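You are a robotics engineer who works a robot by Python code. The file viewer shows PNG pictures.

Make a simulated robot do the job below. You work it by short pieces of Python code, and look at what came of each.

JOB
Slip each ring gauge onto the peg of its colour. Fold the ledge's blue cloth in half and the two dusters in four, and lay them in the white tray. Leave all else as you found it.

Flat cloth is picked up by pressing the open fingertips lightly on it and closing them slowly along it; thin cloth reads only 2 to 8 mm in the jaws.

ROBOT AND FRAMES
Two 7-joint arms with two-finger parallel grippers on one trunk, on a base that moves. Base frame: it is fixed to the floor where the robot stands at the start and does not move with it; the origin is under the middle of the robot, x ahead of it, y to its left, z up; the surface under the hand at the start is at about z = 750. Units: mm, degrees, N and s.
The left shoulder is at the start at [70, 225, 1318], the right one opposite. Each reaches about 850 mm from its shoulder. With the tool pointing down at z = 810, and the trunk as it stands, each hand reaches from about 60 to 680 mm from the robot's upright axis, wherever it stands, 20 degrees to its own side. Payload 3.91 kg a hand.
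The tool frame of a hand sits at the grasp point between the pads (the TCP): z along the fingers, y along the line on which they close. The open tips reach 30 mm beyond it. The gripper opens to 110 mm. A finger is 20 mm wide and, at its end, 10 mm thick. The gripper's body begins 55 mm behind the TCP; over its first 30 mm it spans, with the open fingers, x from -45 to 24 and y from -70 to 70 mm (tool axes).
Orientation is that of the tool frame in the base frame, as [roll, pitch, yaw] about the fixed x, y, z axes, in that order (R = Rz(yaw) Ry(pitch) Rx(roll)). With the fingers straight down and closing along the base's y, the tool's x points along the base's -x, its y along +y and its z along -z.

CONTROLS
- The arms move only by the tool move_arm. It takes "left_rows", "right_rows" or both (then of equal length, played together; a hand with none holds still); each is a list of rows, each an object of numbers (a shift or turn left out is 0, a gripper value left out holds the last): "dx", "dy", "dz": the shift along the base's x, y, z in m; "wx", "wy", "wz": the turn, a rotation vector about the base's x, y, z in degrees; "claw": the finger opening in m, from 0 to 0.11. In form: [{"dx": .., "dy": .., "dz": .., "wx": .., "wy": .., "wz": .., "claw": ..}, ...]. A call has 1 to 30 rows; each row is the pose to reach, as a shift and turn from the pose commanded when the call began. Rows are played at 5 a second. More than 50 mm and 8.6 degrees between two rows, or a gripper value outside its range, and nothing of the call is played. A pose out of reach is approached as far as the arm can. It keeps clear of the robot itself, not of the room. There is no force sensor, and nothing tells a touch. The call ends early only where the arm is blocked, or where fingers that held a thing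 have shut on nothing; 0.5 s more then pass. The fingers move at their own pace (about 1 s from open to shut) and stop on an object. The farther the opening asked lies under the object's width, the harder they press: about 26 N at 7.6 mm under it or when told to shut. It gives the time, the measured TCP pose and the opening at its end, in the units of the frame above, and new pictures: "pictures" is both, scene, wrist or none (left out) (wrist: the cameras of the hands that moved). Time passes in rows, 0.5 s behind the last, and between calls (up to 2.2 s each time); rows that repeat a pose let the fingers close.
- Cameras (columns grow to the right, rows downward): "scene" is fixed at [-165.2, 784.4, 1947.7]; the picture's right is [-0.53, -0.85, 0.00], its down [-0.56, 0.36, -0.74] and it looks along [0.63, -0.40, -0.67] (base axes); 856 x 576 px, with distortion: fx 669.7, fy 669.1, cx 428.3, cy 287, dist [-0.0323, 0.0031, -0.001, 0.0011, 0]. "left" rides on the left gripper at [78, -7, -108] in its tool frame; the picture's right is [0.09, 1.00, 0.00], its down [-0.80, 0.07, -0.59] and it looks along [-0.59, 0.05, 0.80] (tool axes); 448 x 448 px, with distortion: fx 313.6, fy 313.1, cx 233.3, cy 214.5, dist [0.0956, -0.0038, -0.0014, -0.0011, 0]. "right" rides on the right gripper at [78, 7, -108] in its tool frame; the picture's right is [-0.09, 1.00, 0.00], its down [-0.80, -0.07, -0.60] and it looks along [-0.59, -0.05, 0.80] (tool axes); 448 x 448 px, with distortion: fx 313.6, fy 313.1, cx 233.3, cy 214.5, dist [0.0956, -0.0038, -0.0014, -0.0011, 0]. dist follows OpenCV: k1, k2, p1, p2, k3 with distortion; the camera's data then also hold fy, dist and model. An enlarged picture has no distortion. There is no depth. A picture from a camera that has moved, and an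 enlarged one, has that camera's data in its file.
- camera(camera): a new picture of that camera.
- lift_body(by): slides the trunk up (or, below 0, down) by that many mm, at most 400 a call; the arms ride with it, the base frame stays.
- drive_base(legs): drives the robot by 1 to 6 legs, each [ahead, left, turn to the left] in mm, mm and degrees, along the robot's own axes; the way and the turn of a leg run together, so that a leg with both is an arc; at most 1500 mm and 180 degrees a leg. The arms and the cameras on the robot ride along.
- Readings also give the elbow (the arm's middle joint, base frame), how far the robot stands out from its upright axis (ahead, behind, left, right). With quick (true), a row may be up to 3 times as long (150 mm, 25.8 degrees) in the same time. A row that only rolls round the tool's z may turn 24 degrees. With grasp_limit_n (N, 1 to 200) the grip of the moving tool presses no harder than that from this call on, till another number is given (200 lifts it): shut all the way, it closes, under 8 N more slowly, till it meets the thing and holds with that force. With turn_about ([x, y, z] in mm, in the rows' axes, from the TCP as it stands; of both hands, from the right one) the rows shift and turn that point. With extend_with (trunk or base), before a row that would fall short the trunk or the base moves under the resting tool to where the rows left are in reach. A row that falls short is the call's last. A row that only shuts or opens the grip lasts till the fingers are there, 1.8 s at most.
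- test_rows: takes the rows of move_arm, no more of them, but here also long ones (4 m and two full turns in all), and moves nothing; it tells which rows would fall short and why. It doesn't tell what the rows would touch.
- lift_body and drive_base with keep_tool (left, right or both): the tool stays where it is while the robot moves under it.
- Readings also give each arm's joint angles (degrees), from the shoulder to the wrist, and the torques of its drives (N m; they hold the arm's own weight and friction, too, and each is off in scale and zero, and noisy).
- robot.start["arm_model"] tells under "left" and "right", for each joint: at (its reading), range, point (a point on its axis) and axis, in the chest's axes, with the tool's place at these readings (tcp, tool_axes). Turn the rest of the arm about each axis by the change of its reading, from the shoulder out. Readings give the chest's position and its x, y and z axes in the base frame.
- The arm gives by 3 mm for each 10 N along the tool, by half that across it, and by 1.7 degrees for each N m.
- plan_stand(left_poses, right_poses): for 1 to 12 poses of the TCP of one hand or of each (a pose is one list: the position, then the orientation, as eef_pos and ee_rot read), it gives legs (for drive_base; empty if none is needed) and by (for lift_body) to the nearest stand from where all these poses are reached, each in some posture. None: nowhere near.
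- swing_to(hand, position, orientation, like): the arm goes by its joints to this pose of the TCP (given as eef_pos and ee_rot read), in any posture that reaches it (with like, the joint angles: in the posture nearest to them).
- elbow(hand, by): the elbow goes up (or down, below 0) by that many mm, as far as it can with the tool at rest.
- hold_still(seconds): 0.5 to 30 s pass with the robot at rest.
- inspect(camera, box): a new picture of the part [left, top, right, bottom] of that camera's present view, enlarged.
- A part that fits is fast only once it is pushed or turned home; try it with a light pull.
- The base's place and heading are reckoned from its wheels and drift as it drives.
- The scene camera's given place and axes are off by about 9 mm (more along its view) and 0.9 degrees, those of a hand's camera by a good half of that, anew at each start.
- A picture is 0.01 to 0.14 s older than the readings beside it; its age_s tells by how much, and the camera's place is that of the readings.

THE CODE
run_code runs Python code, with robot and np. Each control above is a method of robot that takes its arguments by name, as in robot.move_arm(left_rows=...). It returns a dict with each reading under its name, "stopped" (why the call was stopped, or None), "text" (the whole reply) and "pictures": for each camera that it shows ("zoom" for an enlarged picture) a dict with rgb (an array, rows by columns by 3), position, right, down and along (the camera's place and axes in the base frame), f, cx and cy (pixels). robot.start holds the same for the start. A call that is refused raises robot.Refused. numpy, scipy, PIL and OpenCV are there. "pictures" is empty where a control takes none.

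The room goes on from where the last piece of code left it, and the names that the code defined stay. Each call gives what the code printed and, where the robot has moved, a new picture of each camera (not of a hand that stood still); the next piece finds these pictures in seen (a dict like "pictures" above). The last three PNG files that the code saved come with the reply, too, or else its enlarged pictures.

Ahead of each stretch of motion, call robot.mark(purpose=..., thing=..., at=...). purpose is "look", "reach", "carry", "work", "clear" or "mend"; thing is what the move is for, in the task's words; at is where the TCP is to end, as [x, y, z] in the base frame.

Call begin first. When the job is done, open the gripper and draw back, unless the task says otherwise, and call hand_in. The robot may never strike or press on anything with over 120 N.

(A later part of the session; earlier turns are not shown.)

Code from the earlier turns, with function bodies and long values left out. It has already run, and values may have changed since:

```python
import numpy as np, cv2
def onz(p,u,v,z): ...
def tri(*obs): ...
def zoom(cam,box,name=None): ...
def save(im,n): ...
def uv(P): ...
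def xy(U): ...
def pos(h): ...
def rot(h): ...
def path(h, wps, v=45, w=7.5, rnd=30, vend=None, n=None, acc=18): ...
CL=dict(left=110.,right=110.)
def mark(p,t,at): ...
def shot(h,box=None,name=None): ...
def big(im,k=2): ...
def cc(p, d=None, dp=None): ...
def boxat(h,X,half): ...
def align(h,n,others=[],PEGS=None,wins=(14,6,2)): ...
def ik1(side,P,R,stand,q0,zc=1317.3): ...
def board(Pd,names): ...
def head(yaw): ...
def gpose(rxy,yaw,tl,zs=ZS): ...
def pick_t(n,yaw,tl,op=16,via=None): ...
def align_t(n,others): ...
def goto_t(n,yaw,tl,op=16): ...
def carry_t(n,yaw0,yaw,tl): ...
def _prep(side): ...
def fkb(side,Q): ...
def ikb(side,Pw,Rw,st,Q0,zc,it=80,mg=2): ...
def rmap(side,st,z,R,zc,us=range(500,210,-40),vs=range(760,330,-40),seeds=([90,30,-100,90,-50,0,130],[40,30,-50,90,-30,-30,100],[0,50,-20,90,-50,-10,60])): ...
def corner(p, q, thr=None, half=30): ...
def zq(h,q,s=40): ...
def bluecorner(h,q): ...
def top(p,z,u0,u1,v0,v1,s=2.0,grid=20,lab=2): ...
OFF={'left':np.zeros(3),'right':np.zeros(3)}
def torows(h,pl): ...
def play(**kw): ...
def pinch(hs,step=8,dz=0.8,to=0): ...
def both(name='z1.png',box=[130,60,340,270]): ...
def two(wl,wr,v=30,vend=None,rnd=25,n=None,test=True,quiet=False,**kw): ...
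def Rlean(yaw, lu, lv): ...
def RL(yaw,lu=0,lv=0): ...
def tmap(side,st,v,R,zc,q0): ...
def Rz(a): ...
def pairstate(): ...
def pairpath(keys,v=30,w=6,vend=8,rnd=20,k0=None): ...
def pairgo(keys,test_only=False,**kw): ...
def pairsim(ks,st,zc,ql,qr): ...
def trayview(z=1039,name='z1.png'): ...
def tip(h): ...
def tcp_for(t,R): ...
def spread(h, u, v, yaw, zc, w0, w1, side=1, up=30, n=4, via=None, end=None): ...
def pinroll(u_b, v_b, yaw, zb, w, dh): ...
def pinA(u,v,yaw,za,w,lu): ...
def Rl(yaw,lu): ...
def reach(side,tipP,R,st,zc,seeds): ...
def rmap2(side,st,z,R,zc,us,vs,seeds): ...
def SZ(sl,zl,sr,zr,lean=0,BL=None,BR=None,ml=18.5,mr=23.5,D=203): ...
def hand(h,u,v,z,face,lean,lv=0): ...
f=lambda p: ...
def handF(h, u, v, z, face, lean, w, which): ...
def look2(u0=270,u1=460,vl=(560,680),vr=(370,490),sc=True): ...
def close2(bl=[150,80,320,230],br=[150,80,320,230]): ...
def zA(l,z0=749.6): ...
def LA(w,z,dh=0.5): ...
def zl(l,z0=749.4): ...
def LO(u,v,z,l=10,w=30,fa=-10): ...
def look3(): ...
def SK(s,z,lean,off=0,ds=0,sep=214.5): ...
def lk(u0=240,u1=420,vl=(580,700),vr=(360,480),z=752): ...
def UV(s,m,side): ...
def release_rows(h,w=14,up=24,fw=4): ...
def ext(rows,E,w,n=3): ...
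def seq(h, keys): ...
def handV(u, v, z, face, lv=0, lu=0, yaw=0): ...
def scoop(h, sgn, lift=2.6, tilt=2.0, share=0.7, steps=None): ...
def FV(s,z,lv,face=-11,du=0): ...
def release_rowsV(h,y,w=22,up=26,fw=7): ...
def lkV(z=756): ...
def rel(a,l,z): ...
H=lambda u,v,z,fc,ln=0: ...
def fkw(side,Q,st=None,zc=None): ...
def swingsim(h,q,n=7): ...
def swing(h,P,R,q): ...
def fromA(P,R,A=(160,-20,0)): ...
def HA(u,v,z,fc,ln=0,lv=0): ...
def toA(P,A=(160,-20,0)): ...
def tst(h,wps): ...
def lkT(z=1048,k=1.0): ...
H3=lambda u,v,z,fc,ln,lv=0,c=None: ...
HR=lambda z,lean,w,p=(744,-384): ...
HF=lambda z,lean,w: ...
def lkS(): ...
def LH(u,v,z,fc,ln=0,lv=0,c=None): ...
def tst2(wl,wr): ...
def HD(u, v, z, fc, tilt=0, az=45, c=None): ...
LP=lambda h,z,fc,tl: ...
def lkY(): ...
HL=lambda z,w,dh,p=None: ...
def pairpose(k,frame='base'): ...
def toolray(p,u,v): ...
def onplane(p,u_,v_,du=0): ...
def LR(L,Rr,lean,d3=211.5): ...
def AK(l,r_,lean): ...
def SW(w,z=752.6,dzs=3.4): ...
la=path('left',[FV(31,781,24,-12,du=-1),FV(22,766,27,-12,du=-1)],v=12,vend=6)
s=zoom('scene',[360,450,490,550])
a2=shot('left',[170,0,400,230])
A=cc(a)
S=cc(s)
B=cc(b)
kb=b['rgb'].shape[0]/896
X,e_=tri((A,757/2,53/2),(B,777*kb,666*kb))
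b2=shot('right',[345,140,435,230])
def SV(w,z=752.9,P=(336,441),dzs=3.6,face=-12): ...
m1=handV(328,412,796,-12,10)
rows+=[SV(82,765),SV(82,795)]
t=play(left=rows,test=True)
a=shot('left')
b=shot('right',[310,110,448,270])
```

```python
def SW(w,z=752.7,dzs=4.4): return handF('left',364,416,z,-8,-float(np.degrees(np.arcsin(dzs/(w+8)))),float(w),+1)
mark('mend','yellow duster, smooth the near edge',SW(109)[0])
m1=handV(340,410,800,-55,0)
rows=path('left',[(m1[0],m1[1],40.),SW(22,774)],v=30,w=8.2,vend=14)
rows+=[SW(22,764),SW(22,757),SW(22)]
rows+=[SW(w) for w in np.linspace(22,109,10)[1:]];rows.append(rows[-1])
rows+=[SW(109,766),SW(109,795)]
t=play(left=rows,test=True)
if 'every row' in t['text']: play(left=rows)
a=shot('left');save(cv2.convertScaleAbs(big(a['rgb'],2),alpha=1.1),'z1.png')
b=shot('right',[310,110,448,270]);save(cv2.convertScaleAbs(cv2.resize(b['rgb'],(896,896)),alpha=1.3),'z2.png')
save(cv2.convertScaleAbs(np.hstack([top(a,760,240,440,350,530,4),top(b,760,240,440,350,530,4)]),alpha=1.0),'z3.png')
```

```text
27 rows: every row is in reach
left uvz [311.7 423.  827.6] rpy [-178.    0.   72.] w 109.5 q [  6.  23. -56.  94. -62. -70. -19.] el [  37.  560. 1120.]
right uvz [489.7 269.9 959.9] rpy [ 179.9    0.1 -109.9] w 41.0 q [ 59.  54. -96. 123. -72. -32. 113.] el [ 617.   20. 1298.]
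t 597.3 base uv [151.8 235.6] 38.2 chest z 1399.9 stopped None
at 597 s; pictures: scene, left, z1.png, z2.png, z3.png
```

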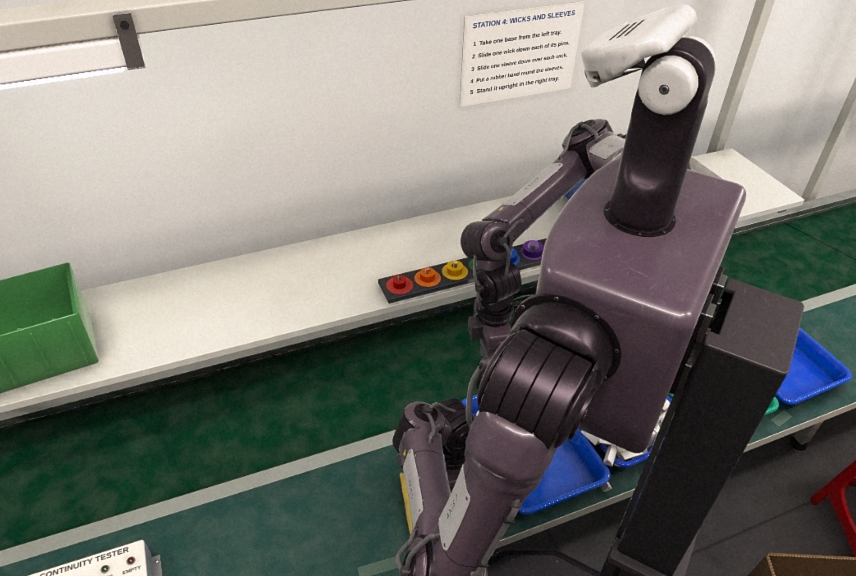

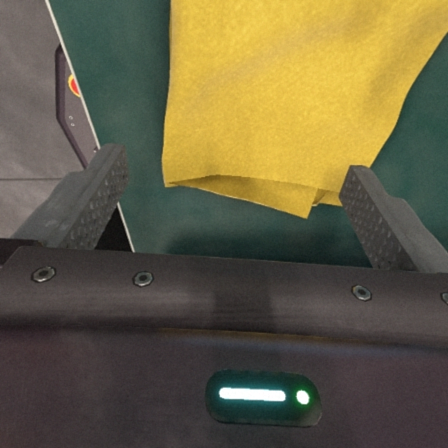

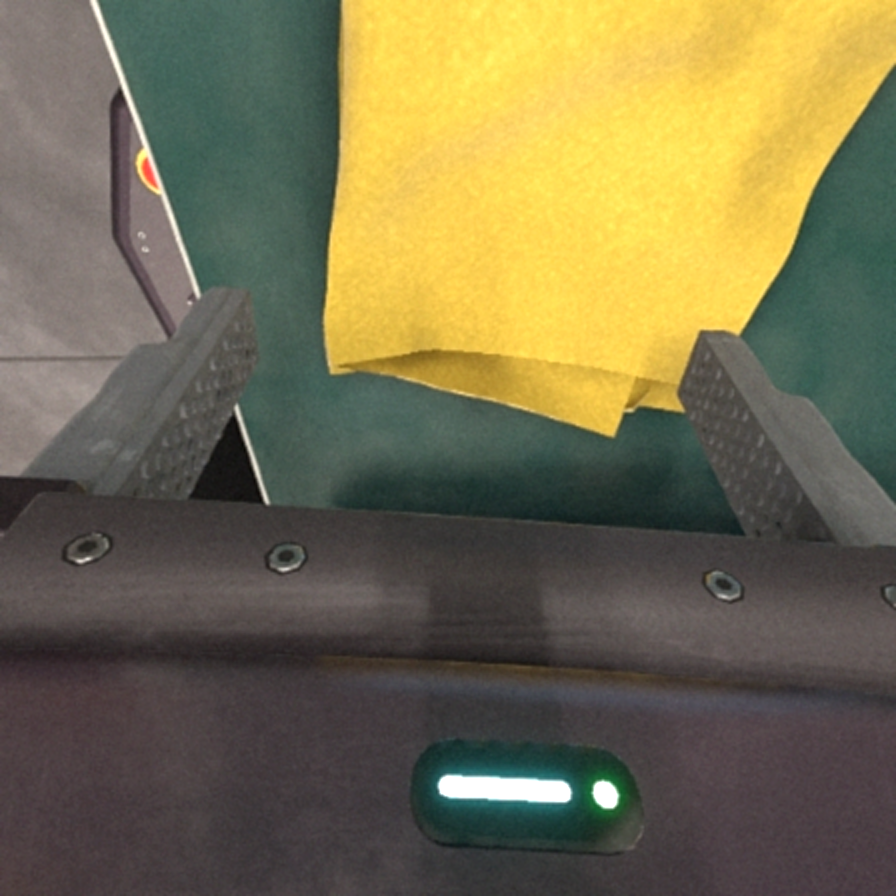

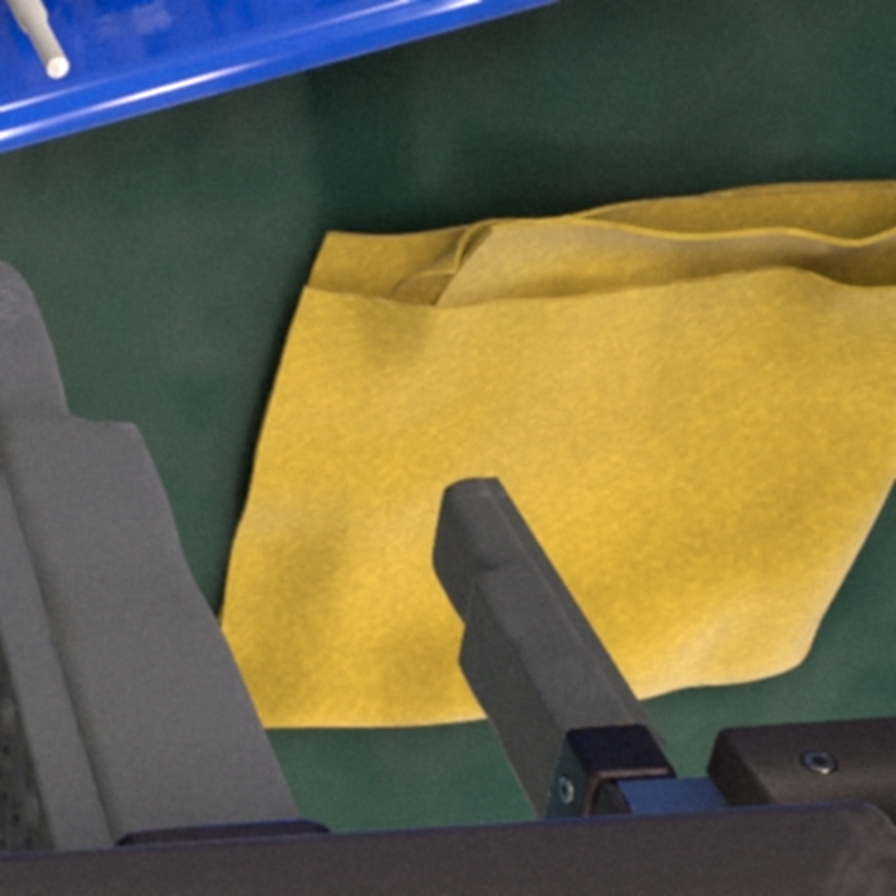

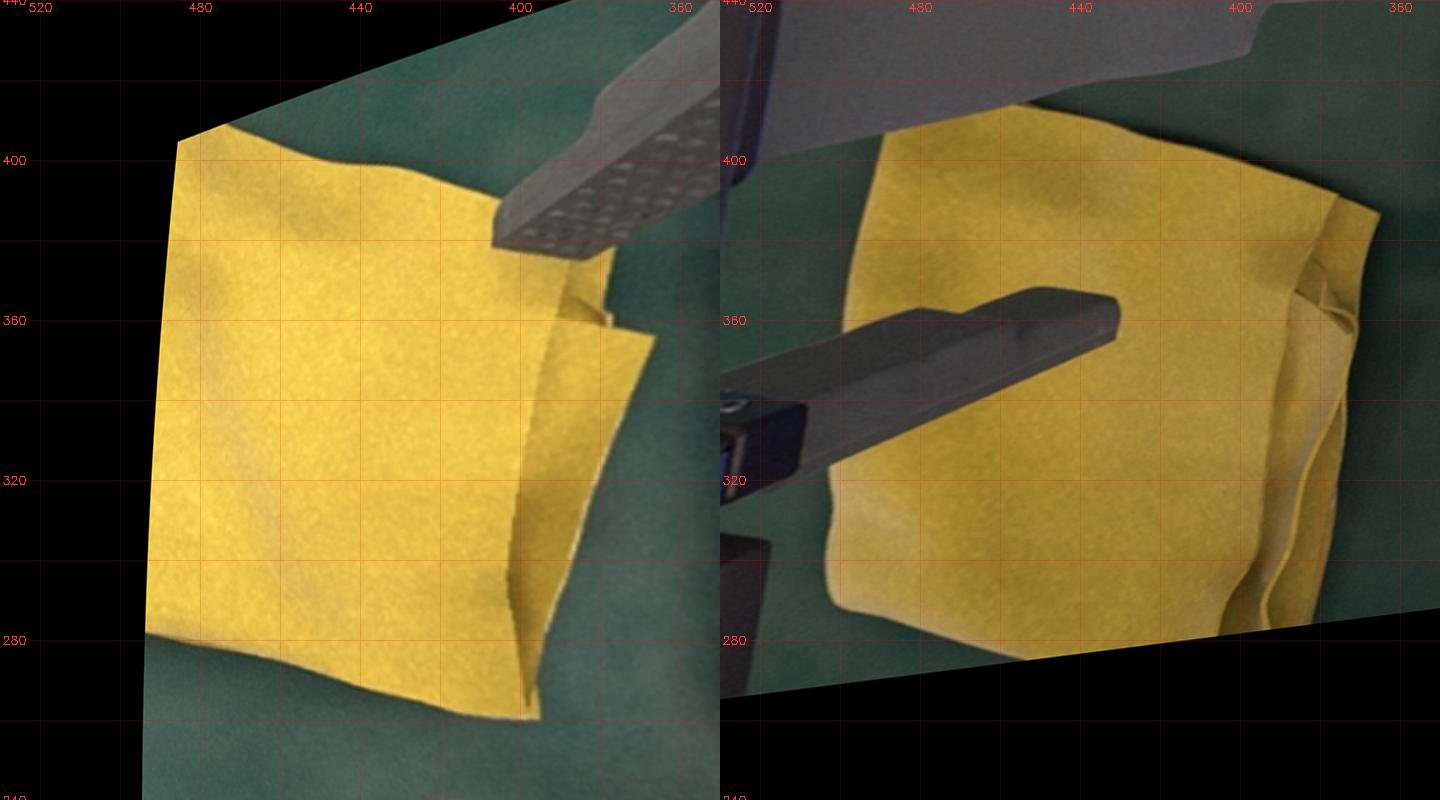

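```python
a2=shot('left',[260,140,380,260]);b2=shot('right',[345,140,415,210])
save(np.hstack([cv2.convertScaleAbs(big(a2['rgb'],2),alpha=1.0),cv2.convertScaleAbs(big(b2['rgb'],2),alpha=1.5)]),'z1.png')
```

```text
at 597 s; pictures: z1.png
```

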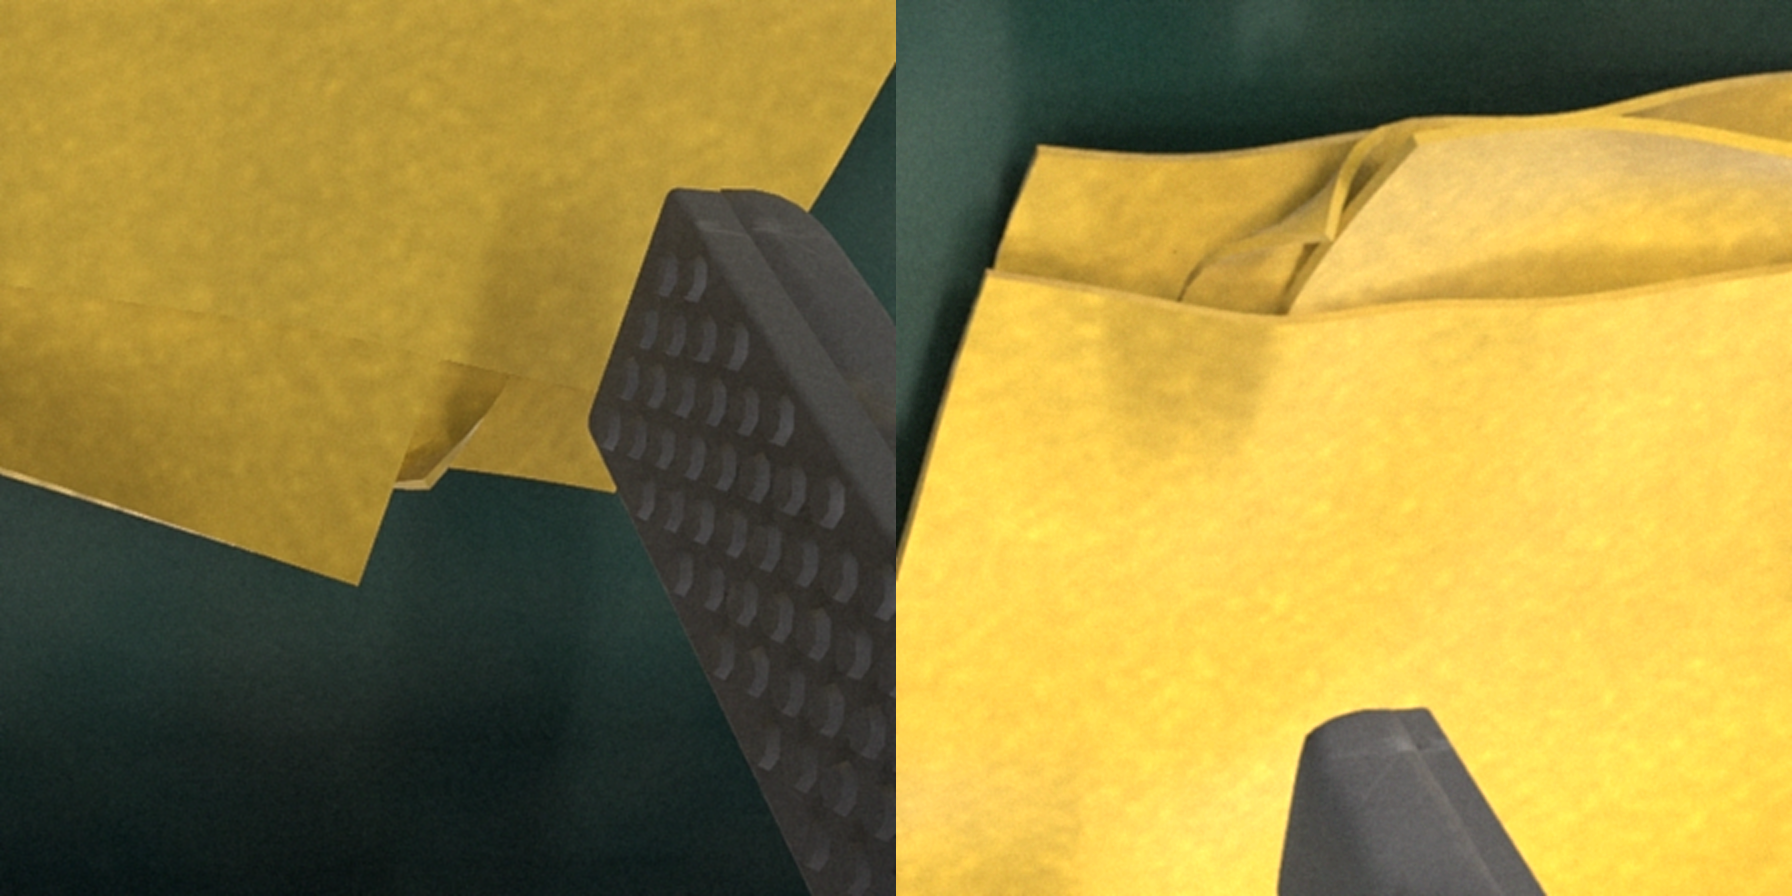

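```python
A2=cc(a2);B2=cc(b2)
X,e_=tri((A2,358/2,585/2),(B2,(1415-896)/2,138/2));print('3',uv(X),e_)
X,e_=tri((A2,615/2,491/2),(B2,(1039-896)/2,147/2));print('1',uv(X),e_)
X,e_=tri((A2,430/2,488/2),(B2,(1370-896)/2,135/2));print('2',uv(X),e_)
for z in (754,757,760): print('4',uv(onz(B2,(988-896)/2,269/2,z)))
```

```text
3 [356.7 369.8 764.1] [1.4, 1.4]
1 [382.9 370.1 750.6] [1.2, 1.2]
2 [360.8 374.  757. ] [2.0, 2.0]
4 [389.6 379.2 754. ]
4 [390.4 377.4 757. ]
4 [391.2 375.6 760. ]
at 597 s; pictures: none, as the robot has not moved
```

```python
def PW(w,z=751.0): return handF('left',380,384,z,6,-1.5,float(w),+1)
mark('mend','yellow duster, even up the corners',PW(14)[0])
m1=hand('left',345,398,792,0,-1.5)
rows=path('left',[(m1[0],m1[1],45.),PW(31,776)],v=22,w=8,vend=10,n=6)
rows+=[PW(31,766),PW(31,758),PW(31,753),PW(31)]
t=play(left=rows,test=True)
if 'every row' in t['text']: play(left=rows)
OFF['left']=np.array([0,0,PW(31)[0][2]-pos('left')[2]]);print(OFF,tip('left'))
a2=shot('left',[130,60,350,280]);b2=shot('right',[335,130,435,230])
save(np.hstack([cv2.convertScaleAbs(big(a2['rgb'],2),alpha=1.0),cv2.convertScaleAbs(big(b2['rgb'],2),alpha=1.5)]),'z1.png')
```

```text
10 rows: every row is in reach
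left uvz [365.4 382.8 783.1] rpy [-178.3   -0.1   86.2] w 31.2 q [ 11.  12. -64.  77. -45. -66. -17.] el [  93.  533. 1111.]
right uvz [489.7 270.  959.9] rpy [ 179.9    0.1 -109.9] w 41.0 q [ 59.  54. -96. 123. -72. -32. 113.] el [ 617.   20. 1298.]
t 599.5 base uv [151.9 235.6] 38.2 chest z 1400.1 stopped None
{'left': array([ 0. ,  0. , -1.7]), 'right': array([0., 0., 0.])} [364.5 382.7 753.1]
at 600 s; pictures: scene, left, z1.png
```

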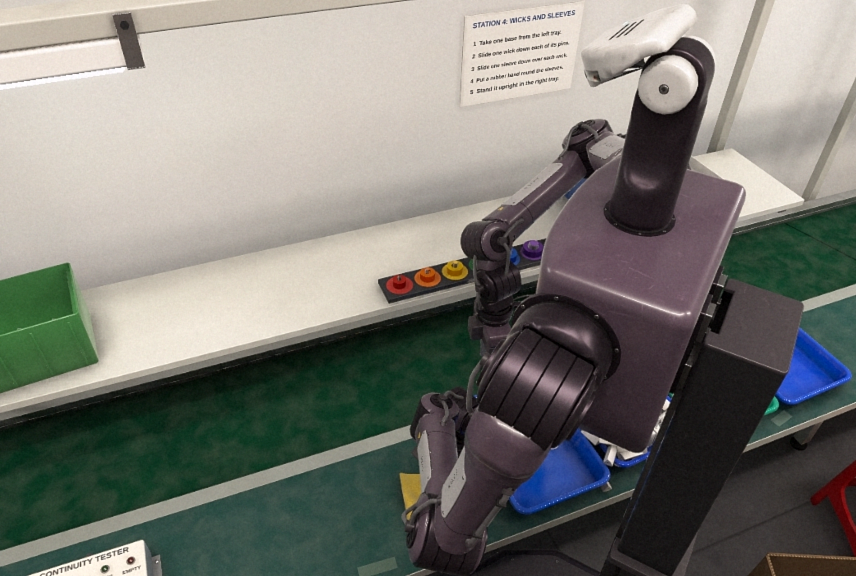

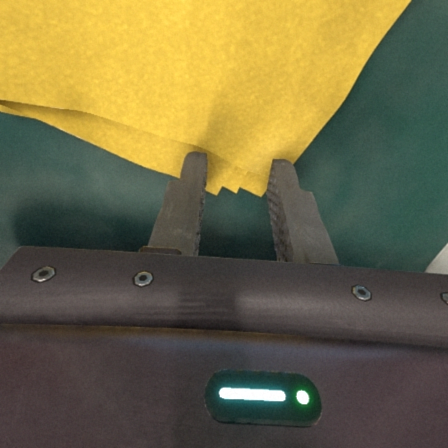

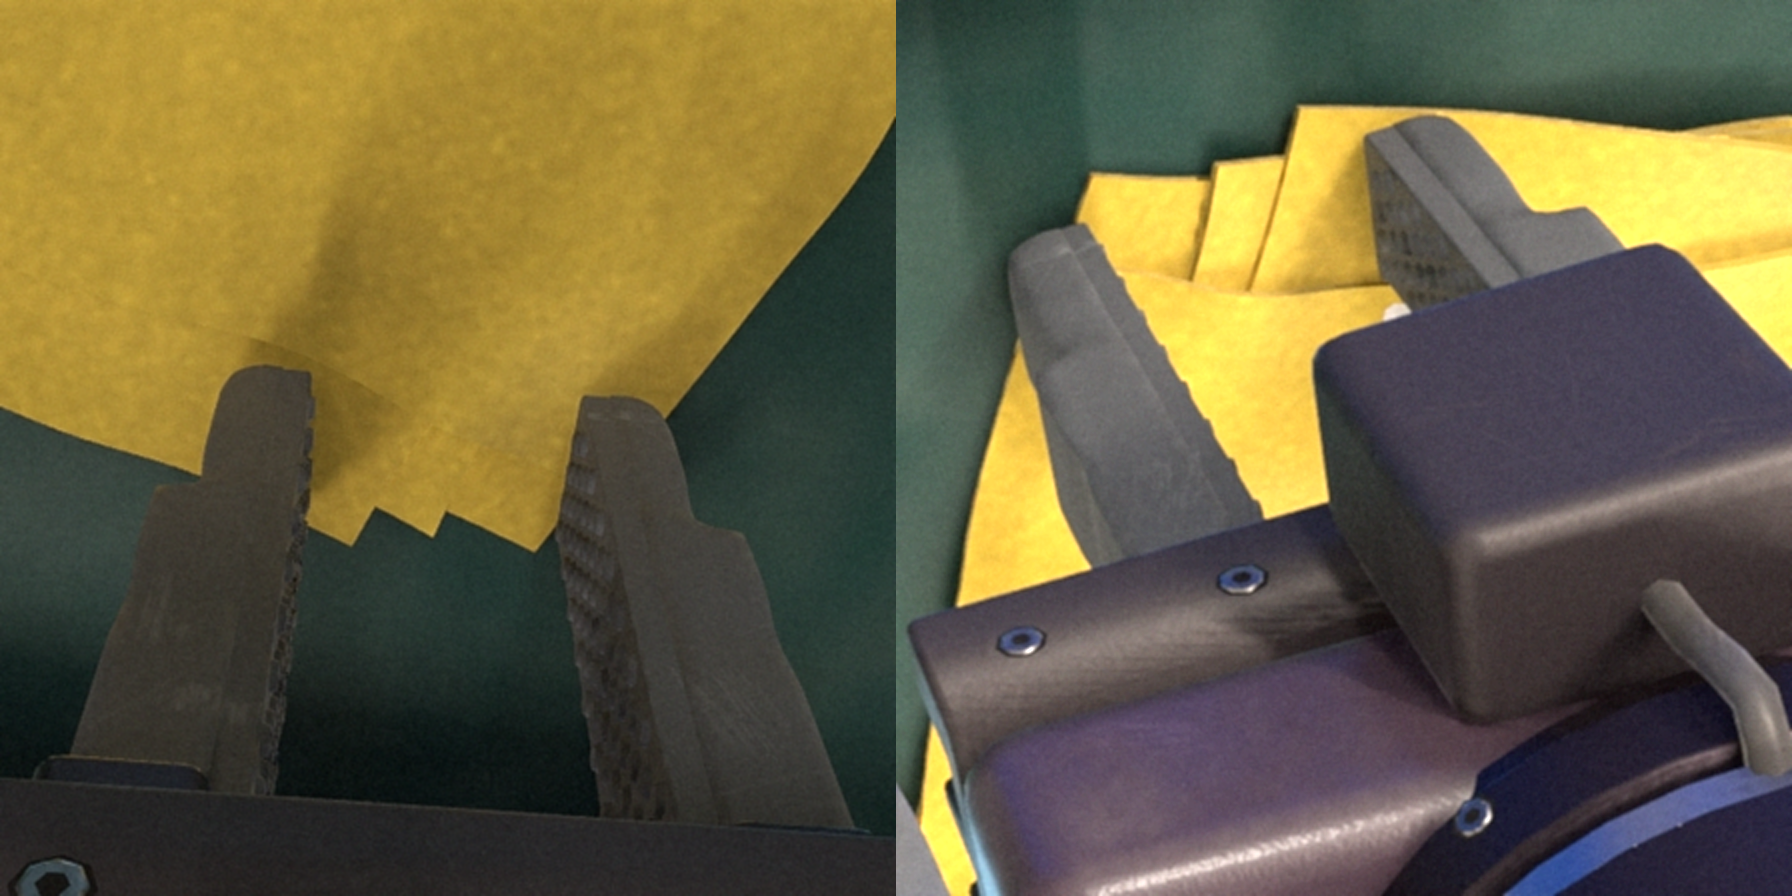

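```python
rows=[PW(27),PW(23),PW(19),PW(15),PW(15),PW(15,756),PW(15,770),PW(15,795)]
play(left=rows)
a=shot('left');b=shot('right',[310,110,448,270])
a2=shot('left',[130,60,350,280]);b2=shot('right',[335,130,435,230])
save(np.hstack([cv2.convertScaleAbs(big(a2['rgb'],2),alpha=1.0),cv2.convertScaleAbs(big(b2['rgb'],2),alpha=1.5)]),'z1.png')
save(cv2.convertScaleAbs(np.hstack([top(a,757,240,440,350,530,4),top(b,757,240,440,350,530,4)]),alpha=1.0),'z3.png')
```

```text
left uvz [373.3 383.  824.9] rpy [-178.4    0.1   86.3] w 15.8 q [  7.  11. -55.  84. -55. -74. -13.] el [  82.  517. 1106.]
right uvz [490.4 270.  959.7] rpy [ 179.9    0.  -109.9] w 41.0 q [ 59.  54. -96. 123. -72. -32. 113.] el [ 617.   20. 1298.]
t 601.7 base uv [151.9 235.6] 38.2 chest z 1399.9 stopped None
at 602 s; pictures: scene, left, z1.png, z3.png
```

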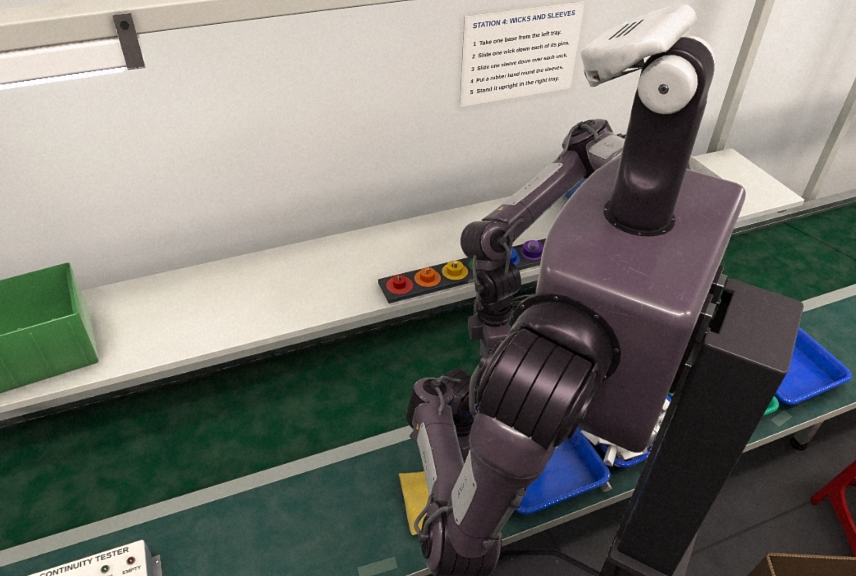

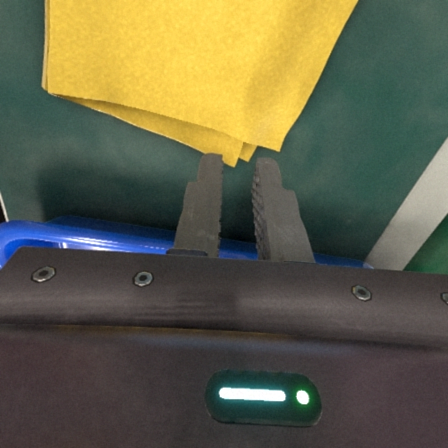

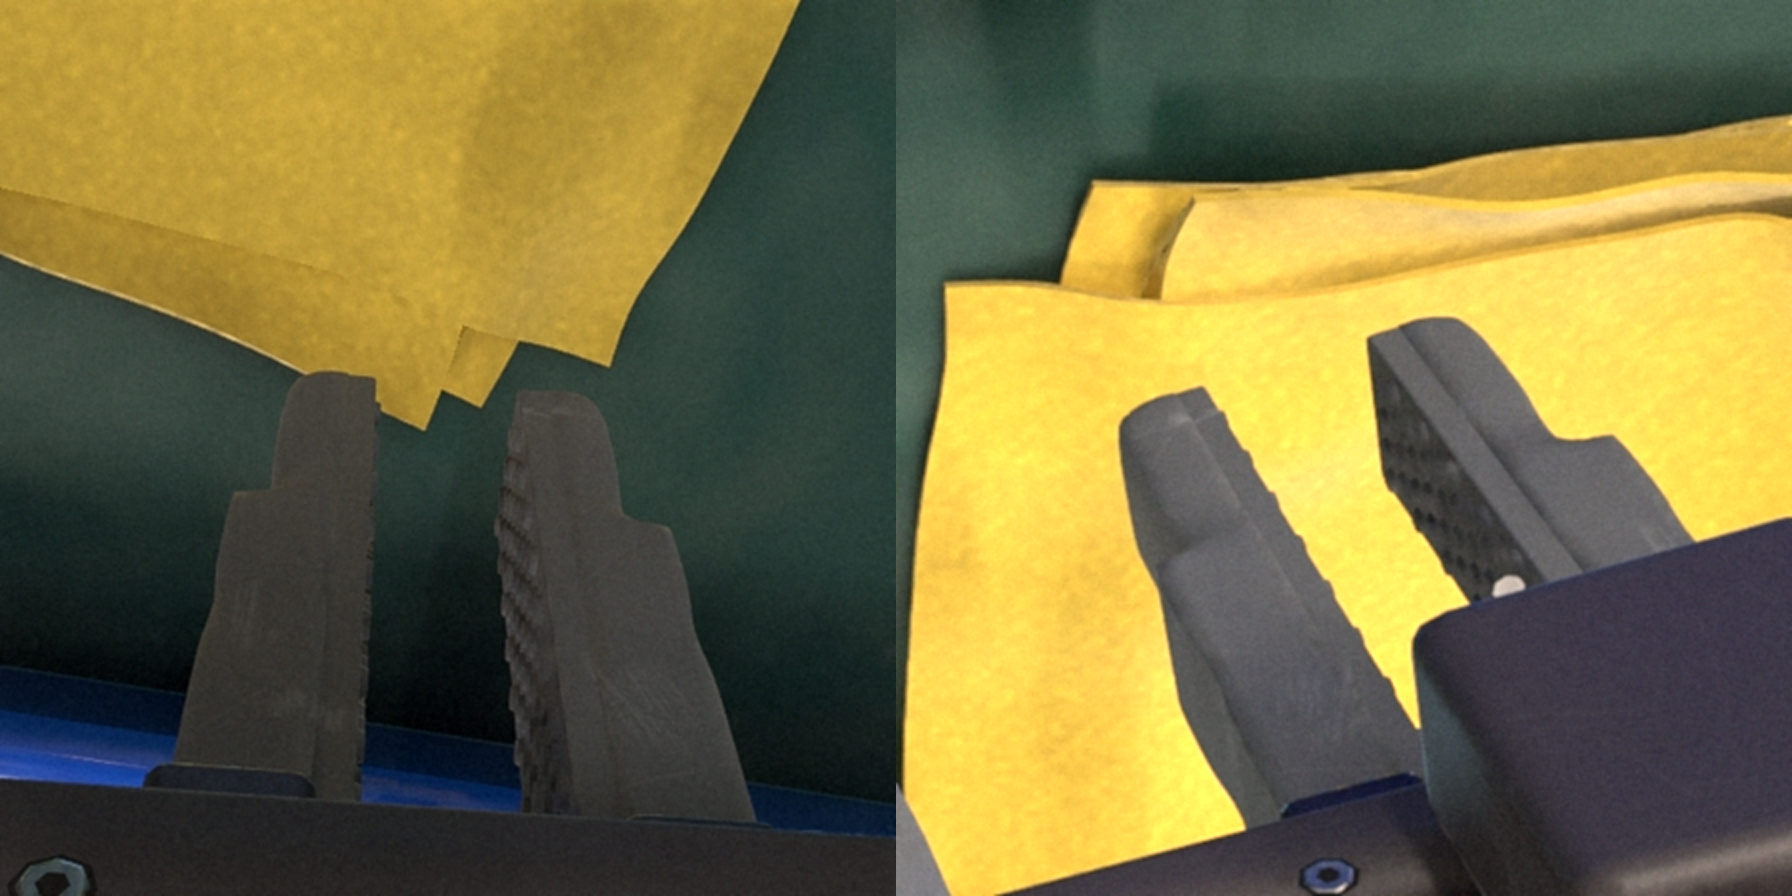

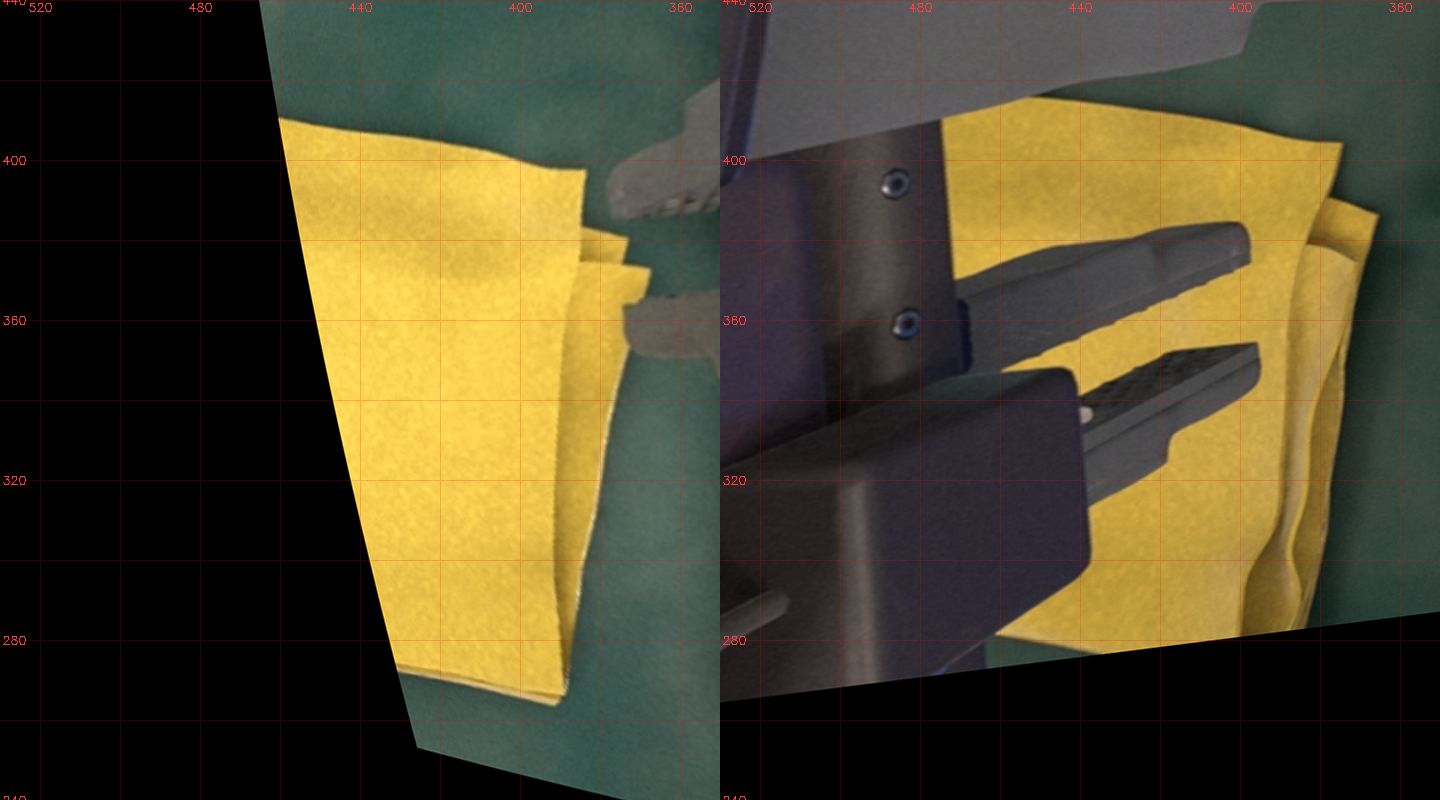

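```python
Rl=rot('left').copy()
PL=rel(320,290,960);print(uv(PL))
wl=[(xy([355,470,880]),Rz(8)@Rl,15),(PL,Rz(30)@Rl,15)]
wr=[H3(450,310,905,-11,0,0,42),H3(350,410,830,-12,2,0,42),H3(291,444,790,-12,4,0,42)]
mark('reach','yellow duster, folded pack',xy([289,444,780]))
r=two(wl,wr,v=38)
b=shot('right');save(cv2.convertScaleAbs(big(b['rgb'],2),alpha=1.1),'z1.png')
s=zoom('scene',[380,455,490,550]);save(cv2.convertScaleAbs(big(s['rgb'],1.5),alpha=1.3),'z2.png')
save(cv2.convertScaleAbs(np.hstack([top(b,757,240,440,350,530,4),top(s,757,240,440,350,530,4)]),alpha=1.0),'z3.png')
```

```text
[224.1 661.4 960. ]
11 rows: every row is in reach
left uvz [223.3 661.7 959.8] rpy [-178.4    0.2  116.1] w 15.8 q [ 58.  72. -92. 118. -66. -22.  39.] el [ -26.  733. 1340.]
right uvz [288.2 445.3 819.5] rpy [-176.2    0.2 -111.9] w 41.0 q [  42.   -4. -104.   72.  -65.  -46.  124.] el [ 475.  250. 1175.]
t 606.3 base uv [151.9 235.6] 38.2 chest z 1400.3 stopped None
at 606 s; pictures: scene, right, left, z1.png, z2.png, z3.png
```

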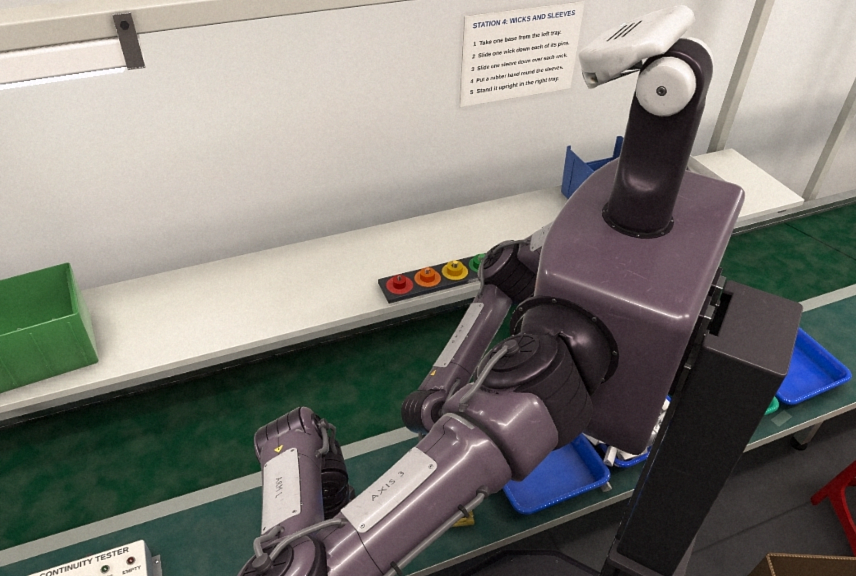

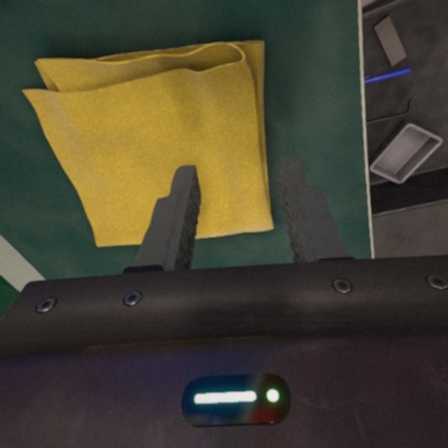

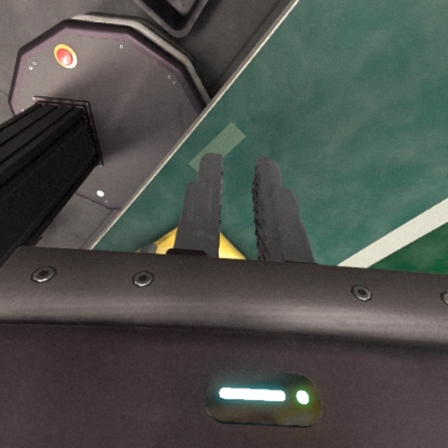

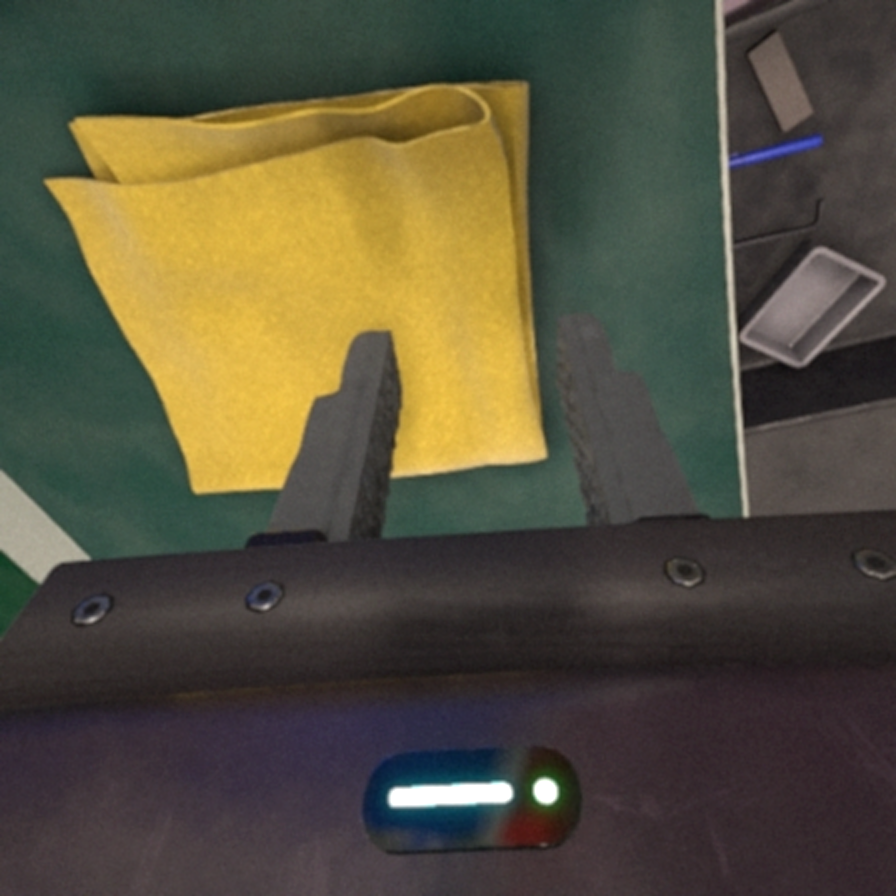

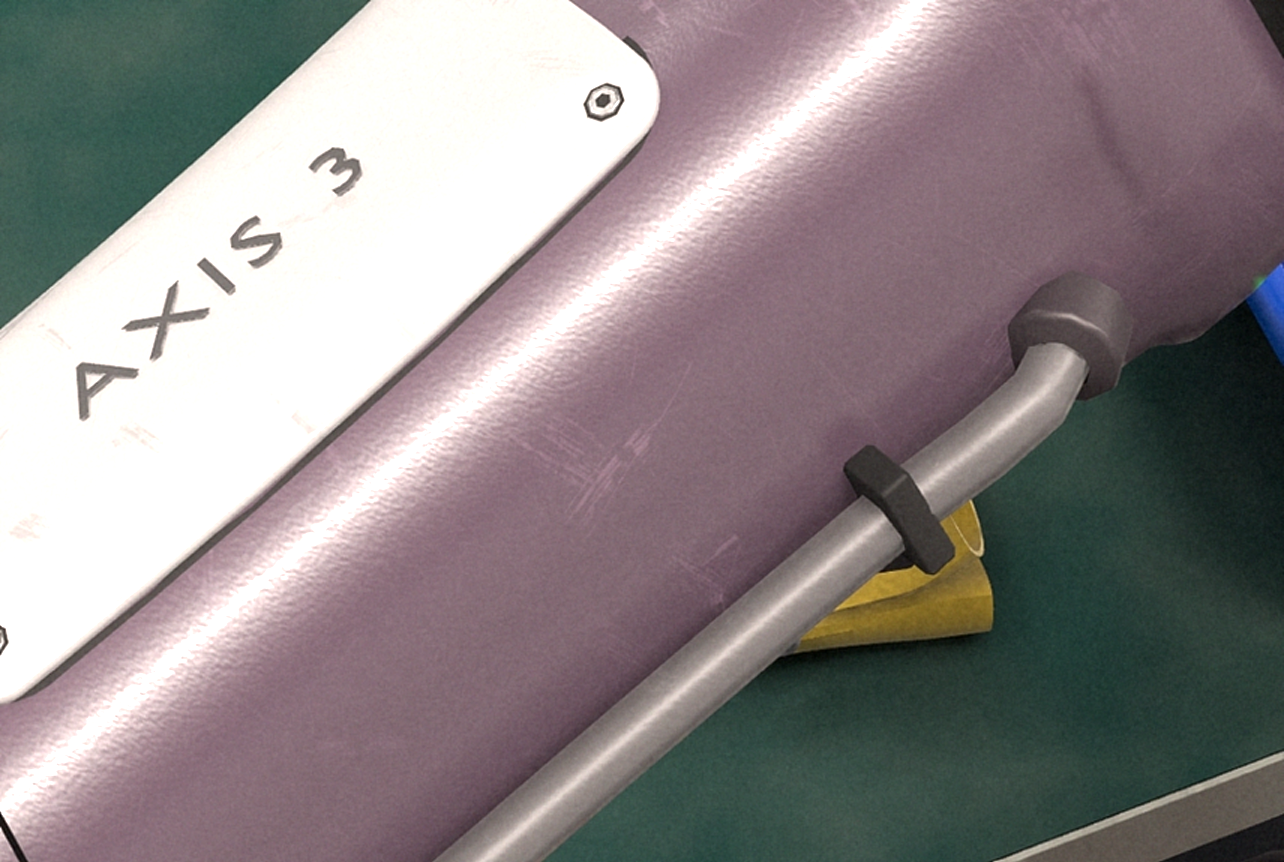

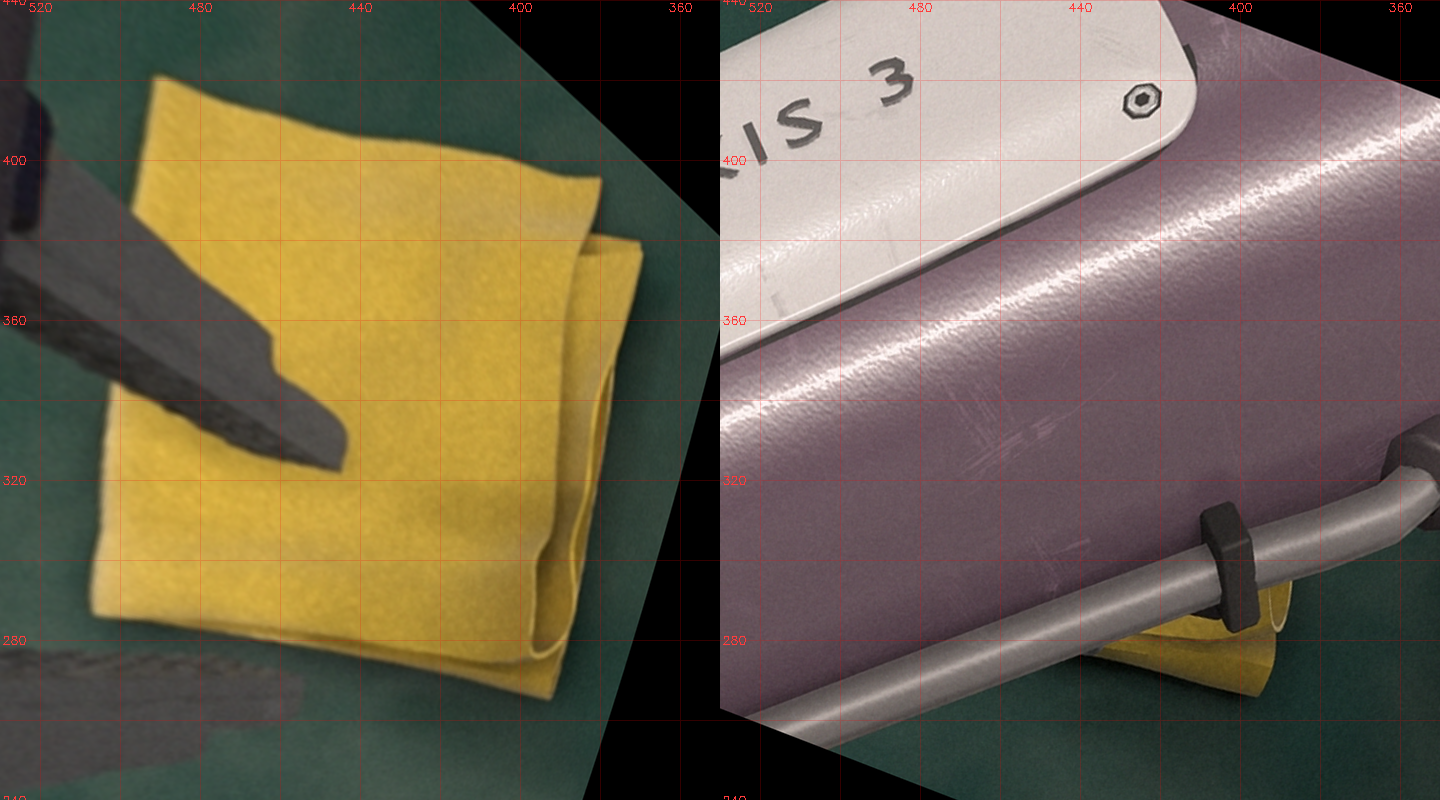

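```python
E0=hand('right',290,444,749.7,-10.5,4);E1=hand('right',290,444,766,-10.5,4)
rows=seq('right',[((*E1,42),2),((*E0,42),4)]);rows=[(p,R,CL['right']) for p,R,c in rows]
play(right=rows);print(tip('right'),CL)
OFF['right']=np.array([0,0,E0[0][2]-pos('right')[2]]);print(OFF)
b=shot('right',[110,30,350,270]);save(cv2.convertScaleAbs(big(b['rgb'],2),alpha=1.5),'z1.png')
```

```text
left uvz [223.8 661.  960.1] rpy [-178.5    0.1  116.1] w 15.8 q [ 58.  72. -92. 118. -66. -22.  39.] el [ -26.  733. 1340.]
right uvz [288.1 443.8 782.4] rpy [-175.9    0.  -109.9] w 40.5 q [  41.   -6. -109.   65.  -57.  -42.  116.] el [ 461.  255. 1171.]
t 607.8 base uv [151.9 235.6] 38.2 chest z 1400.3 stopped None
[290.2 443.4 752.5] {'left': 15.0, 'right': 42.0}
{'left': array([0., 0., 0.]), 'right': array([ 0. ,  0. , -2.8])}
at 608 s; pictures: scene, right, z1.png
```

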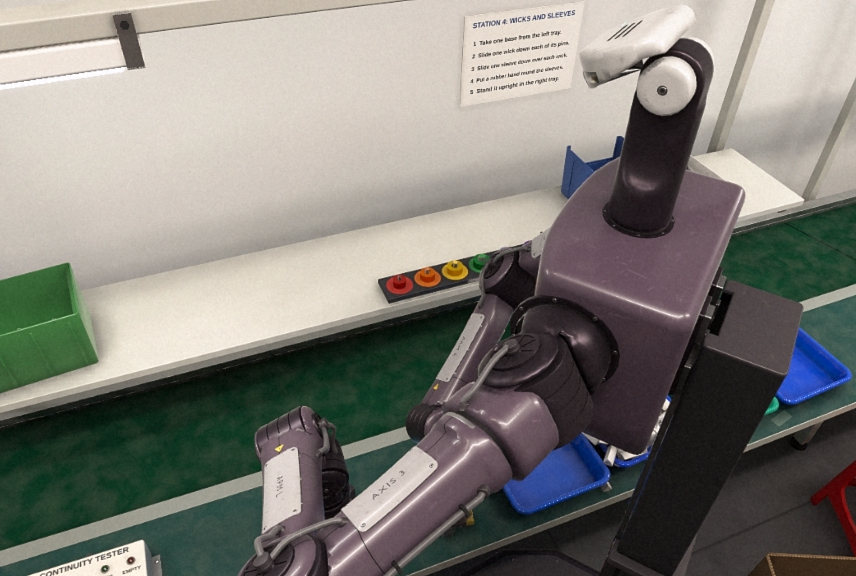

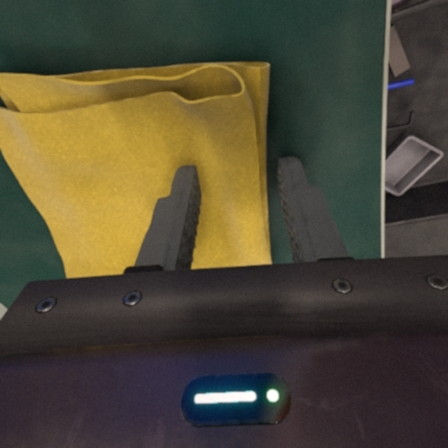

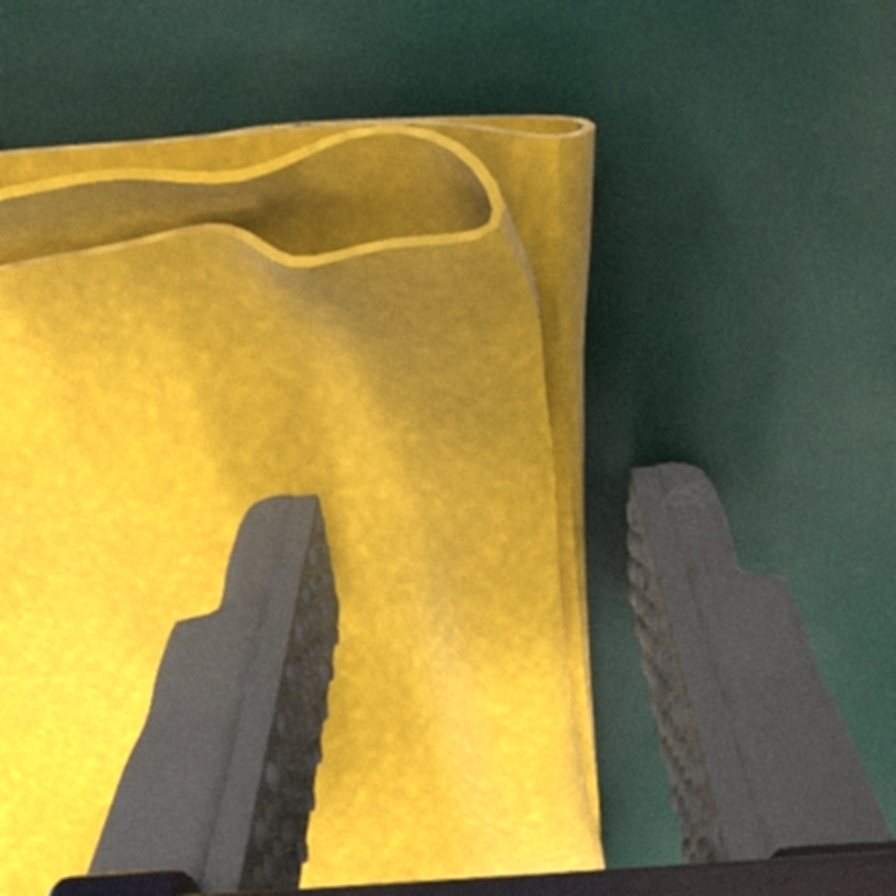

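```python
mark('work','yellow duster, pinch the pack',xy([300,442,790]))
ra=scoop('right',+1,lift=2.5,tilt=1.0,share=0.6)
ra+=[(ra[-1][0]+[0,0,4],ra[-1][1],0.),(ra[-1][0]+[0,0,12],ra[-1][1],0.)]
play(right=ra);print(tip('right'))
b=shot('right',[90,10,370,290]);save(cv2.convertScaleAbs(big(b['rgb'],2),alpha=1.5),'z1.png')
b2=shot('right',[190,100,300,210]);save(cv2.convertScaleAbs(big(b2['rgb'],2),alpha=1.8),'z2.png')
```

```text
left uvz [223.4 661.6 959.8] rpy [-178.4    0.2  116.1] w 15.8 q [ 58.  72. -92. 118. -66. -22.  39.] el [ -26.  733. 1340.]
right uvz [299.1 442.9 796.3] rpy [-174.8   -0.4 -110.3] w 3.2 q [  42.   -5. -107.   68.  -61.  -44.  119.] el [ 470.  252. 1174.]
t 616.0 base uv [151.9 235.6] 38.2 chest z 1400.1 stopped None
[301.7 442.2 766.4]
at 616 s; pictures: scene, right, z1.png, z2.png
```

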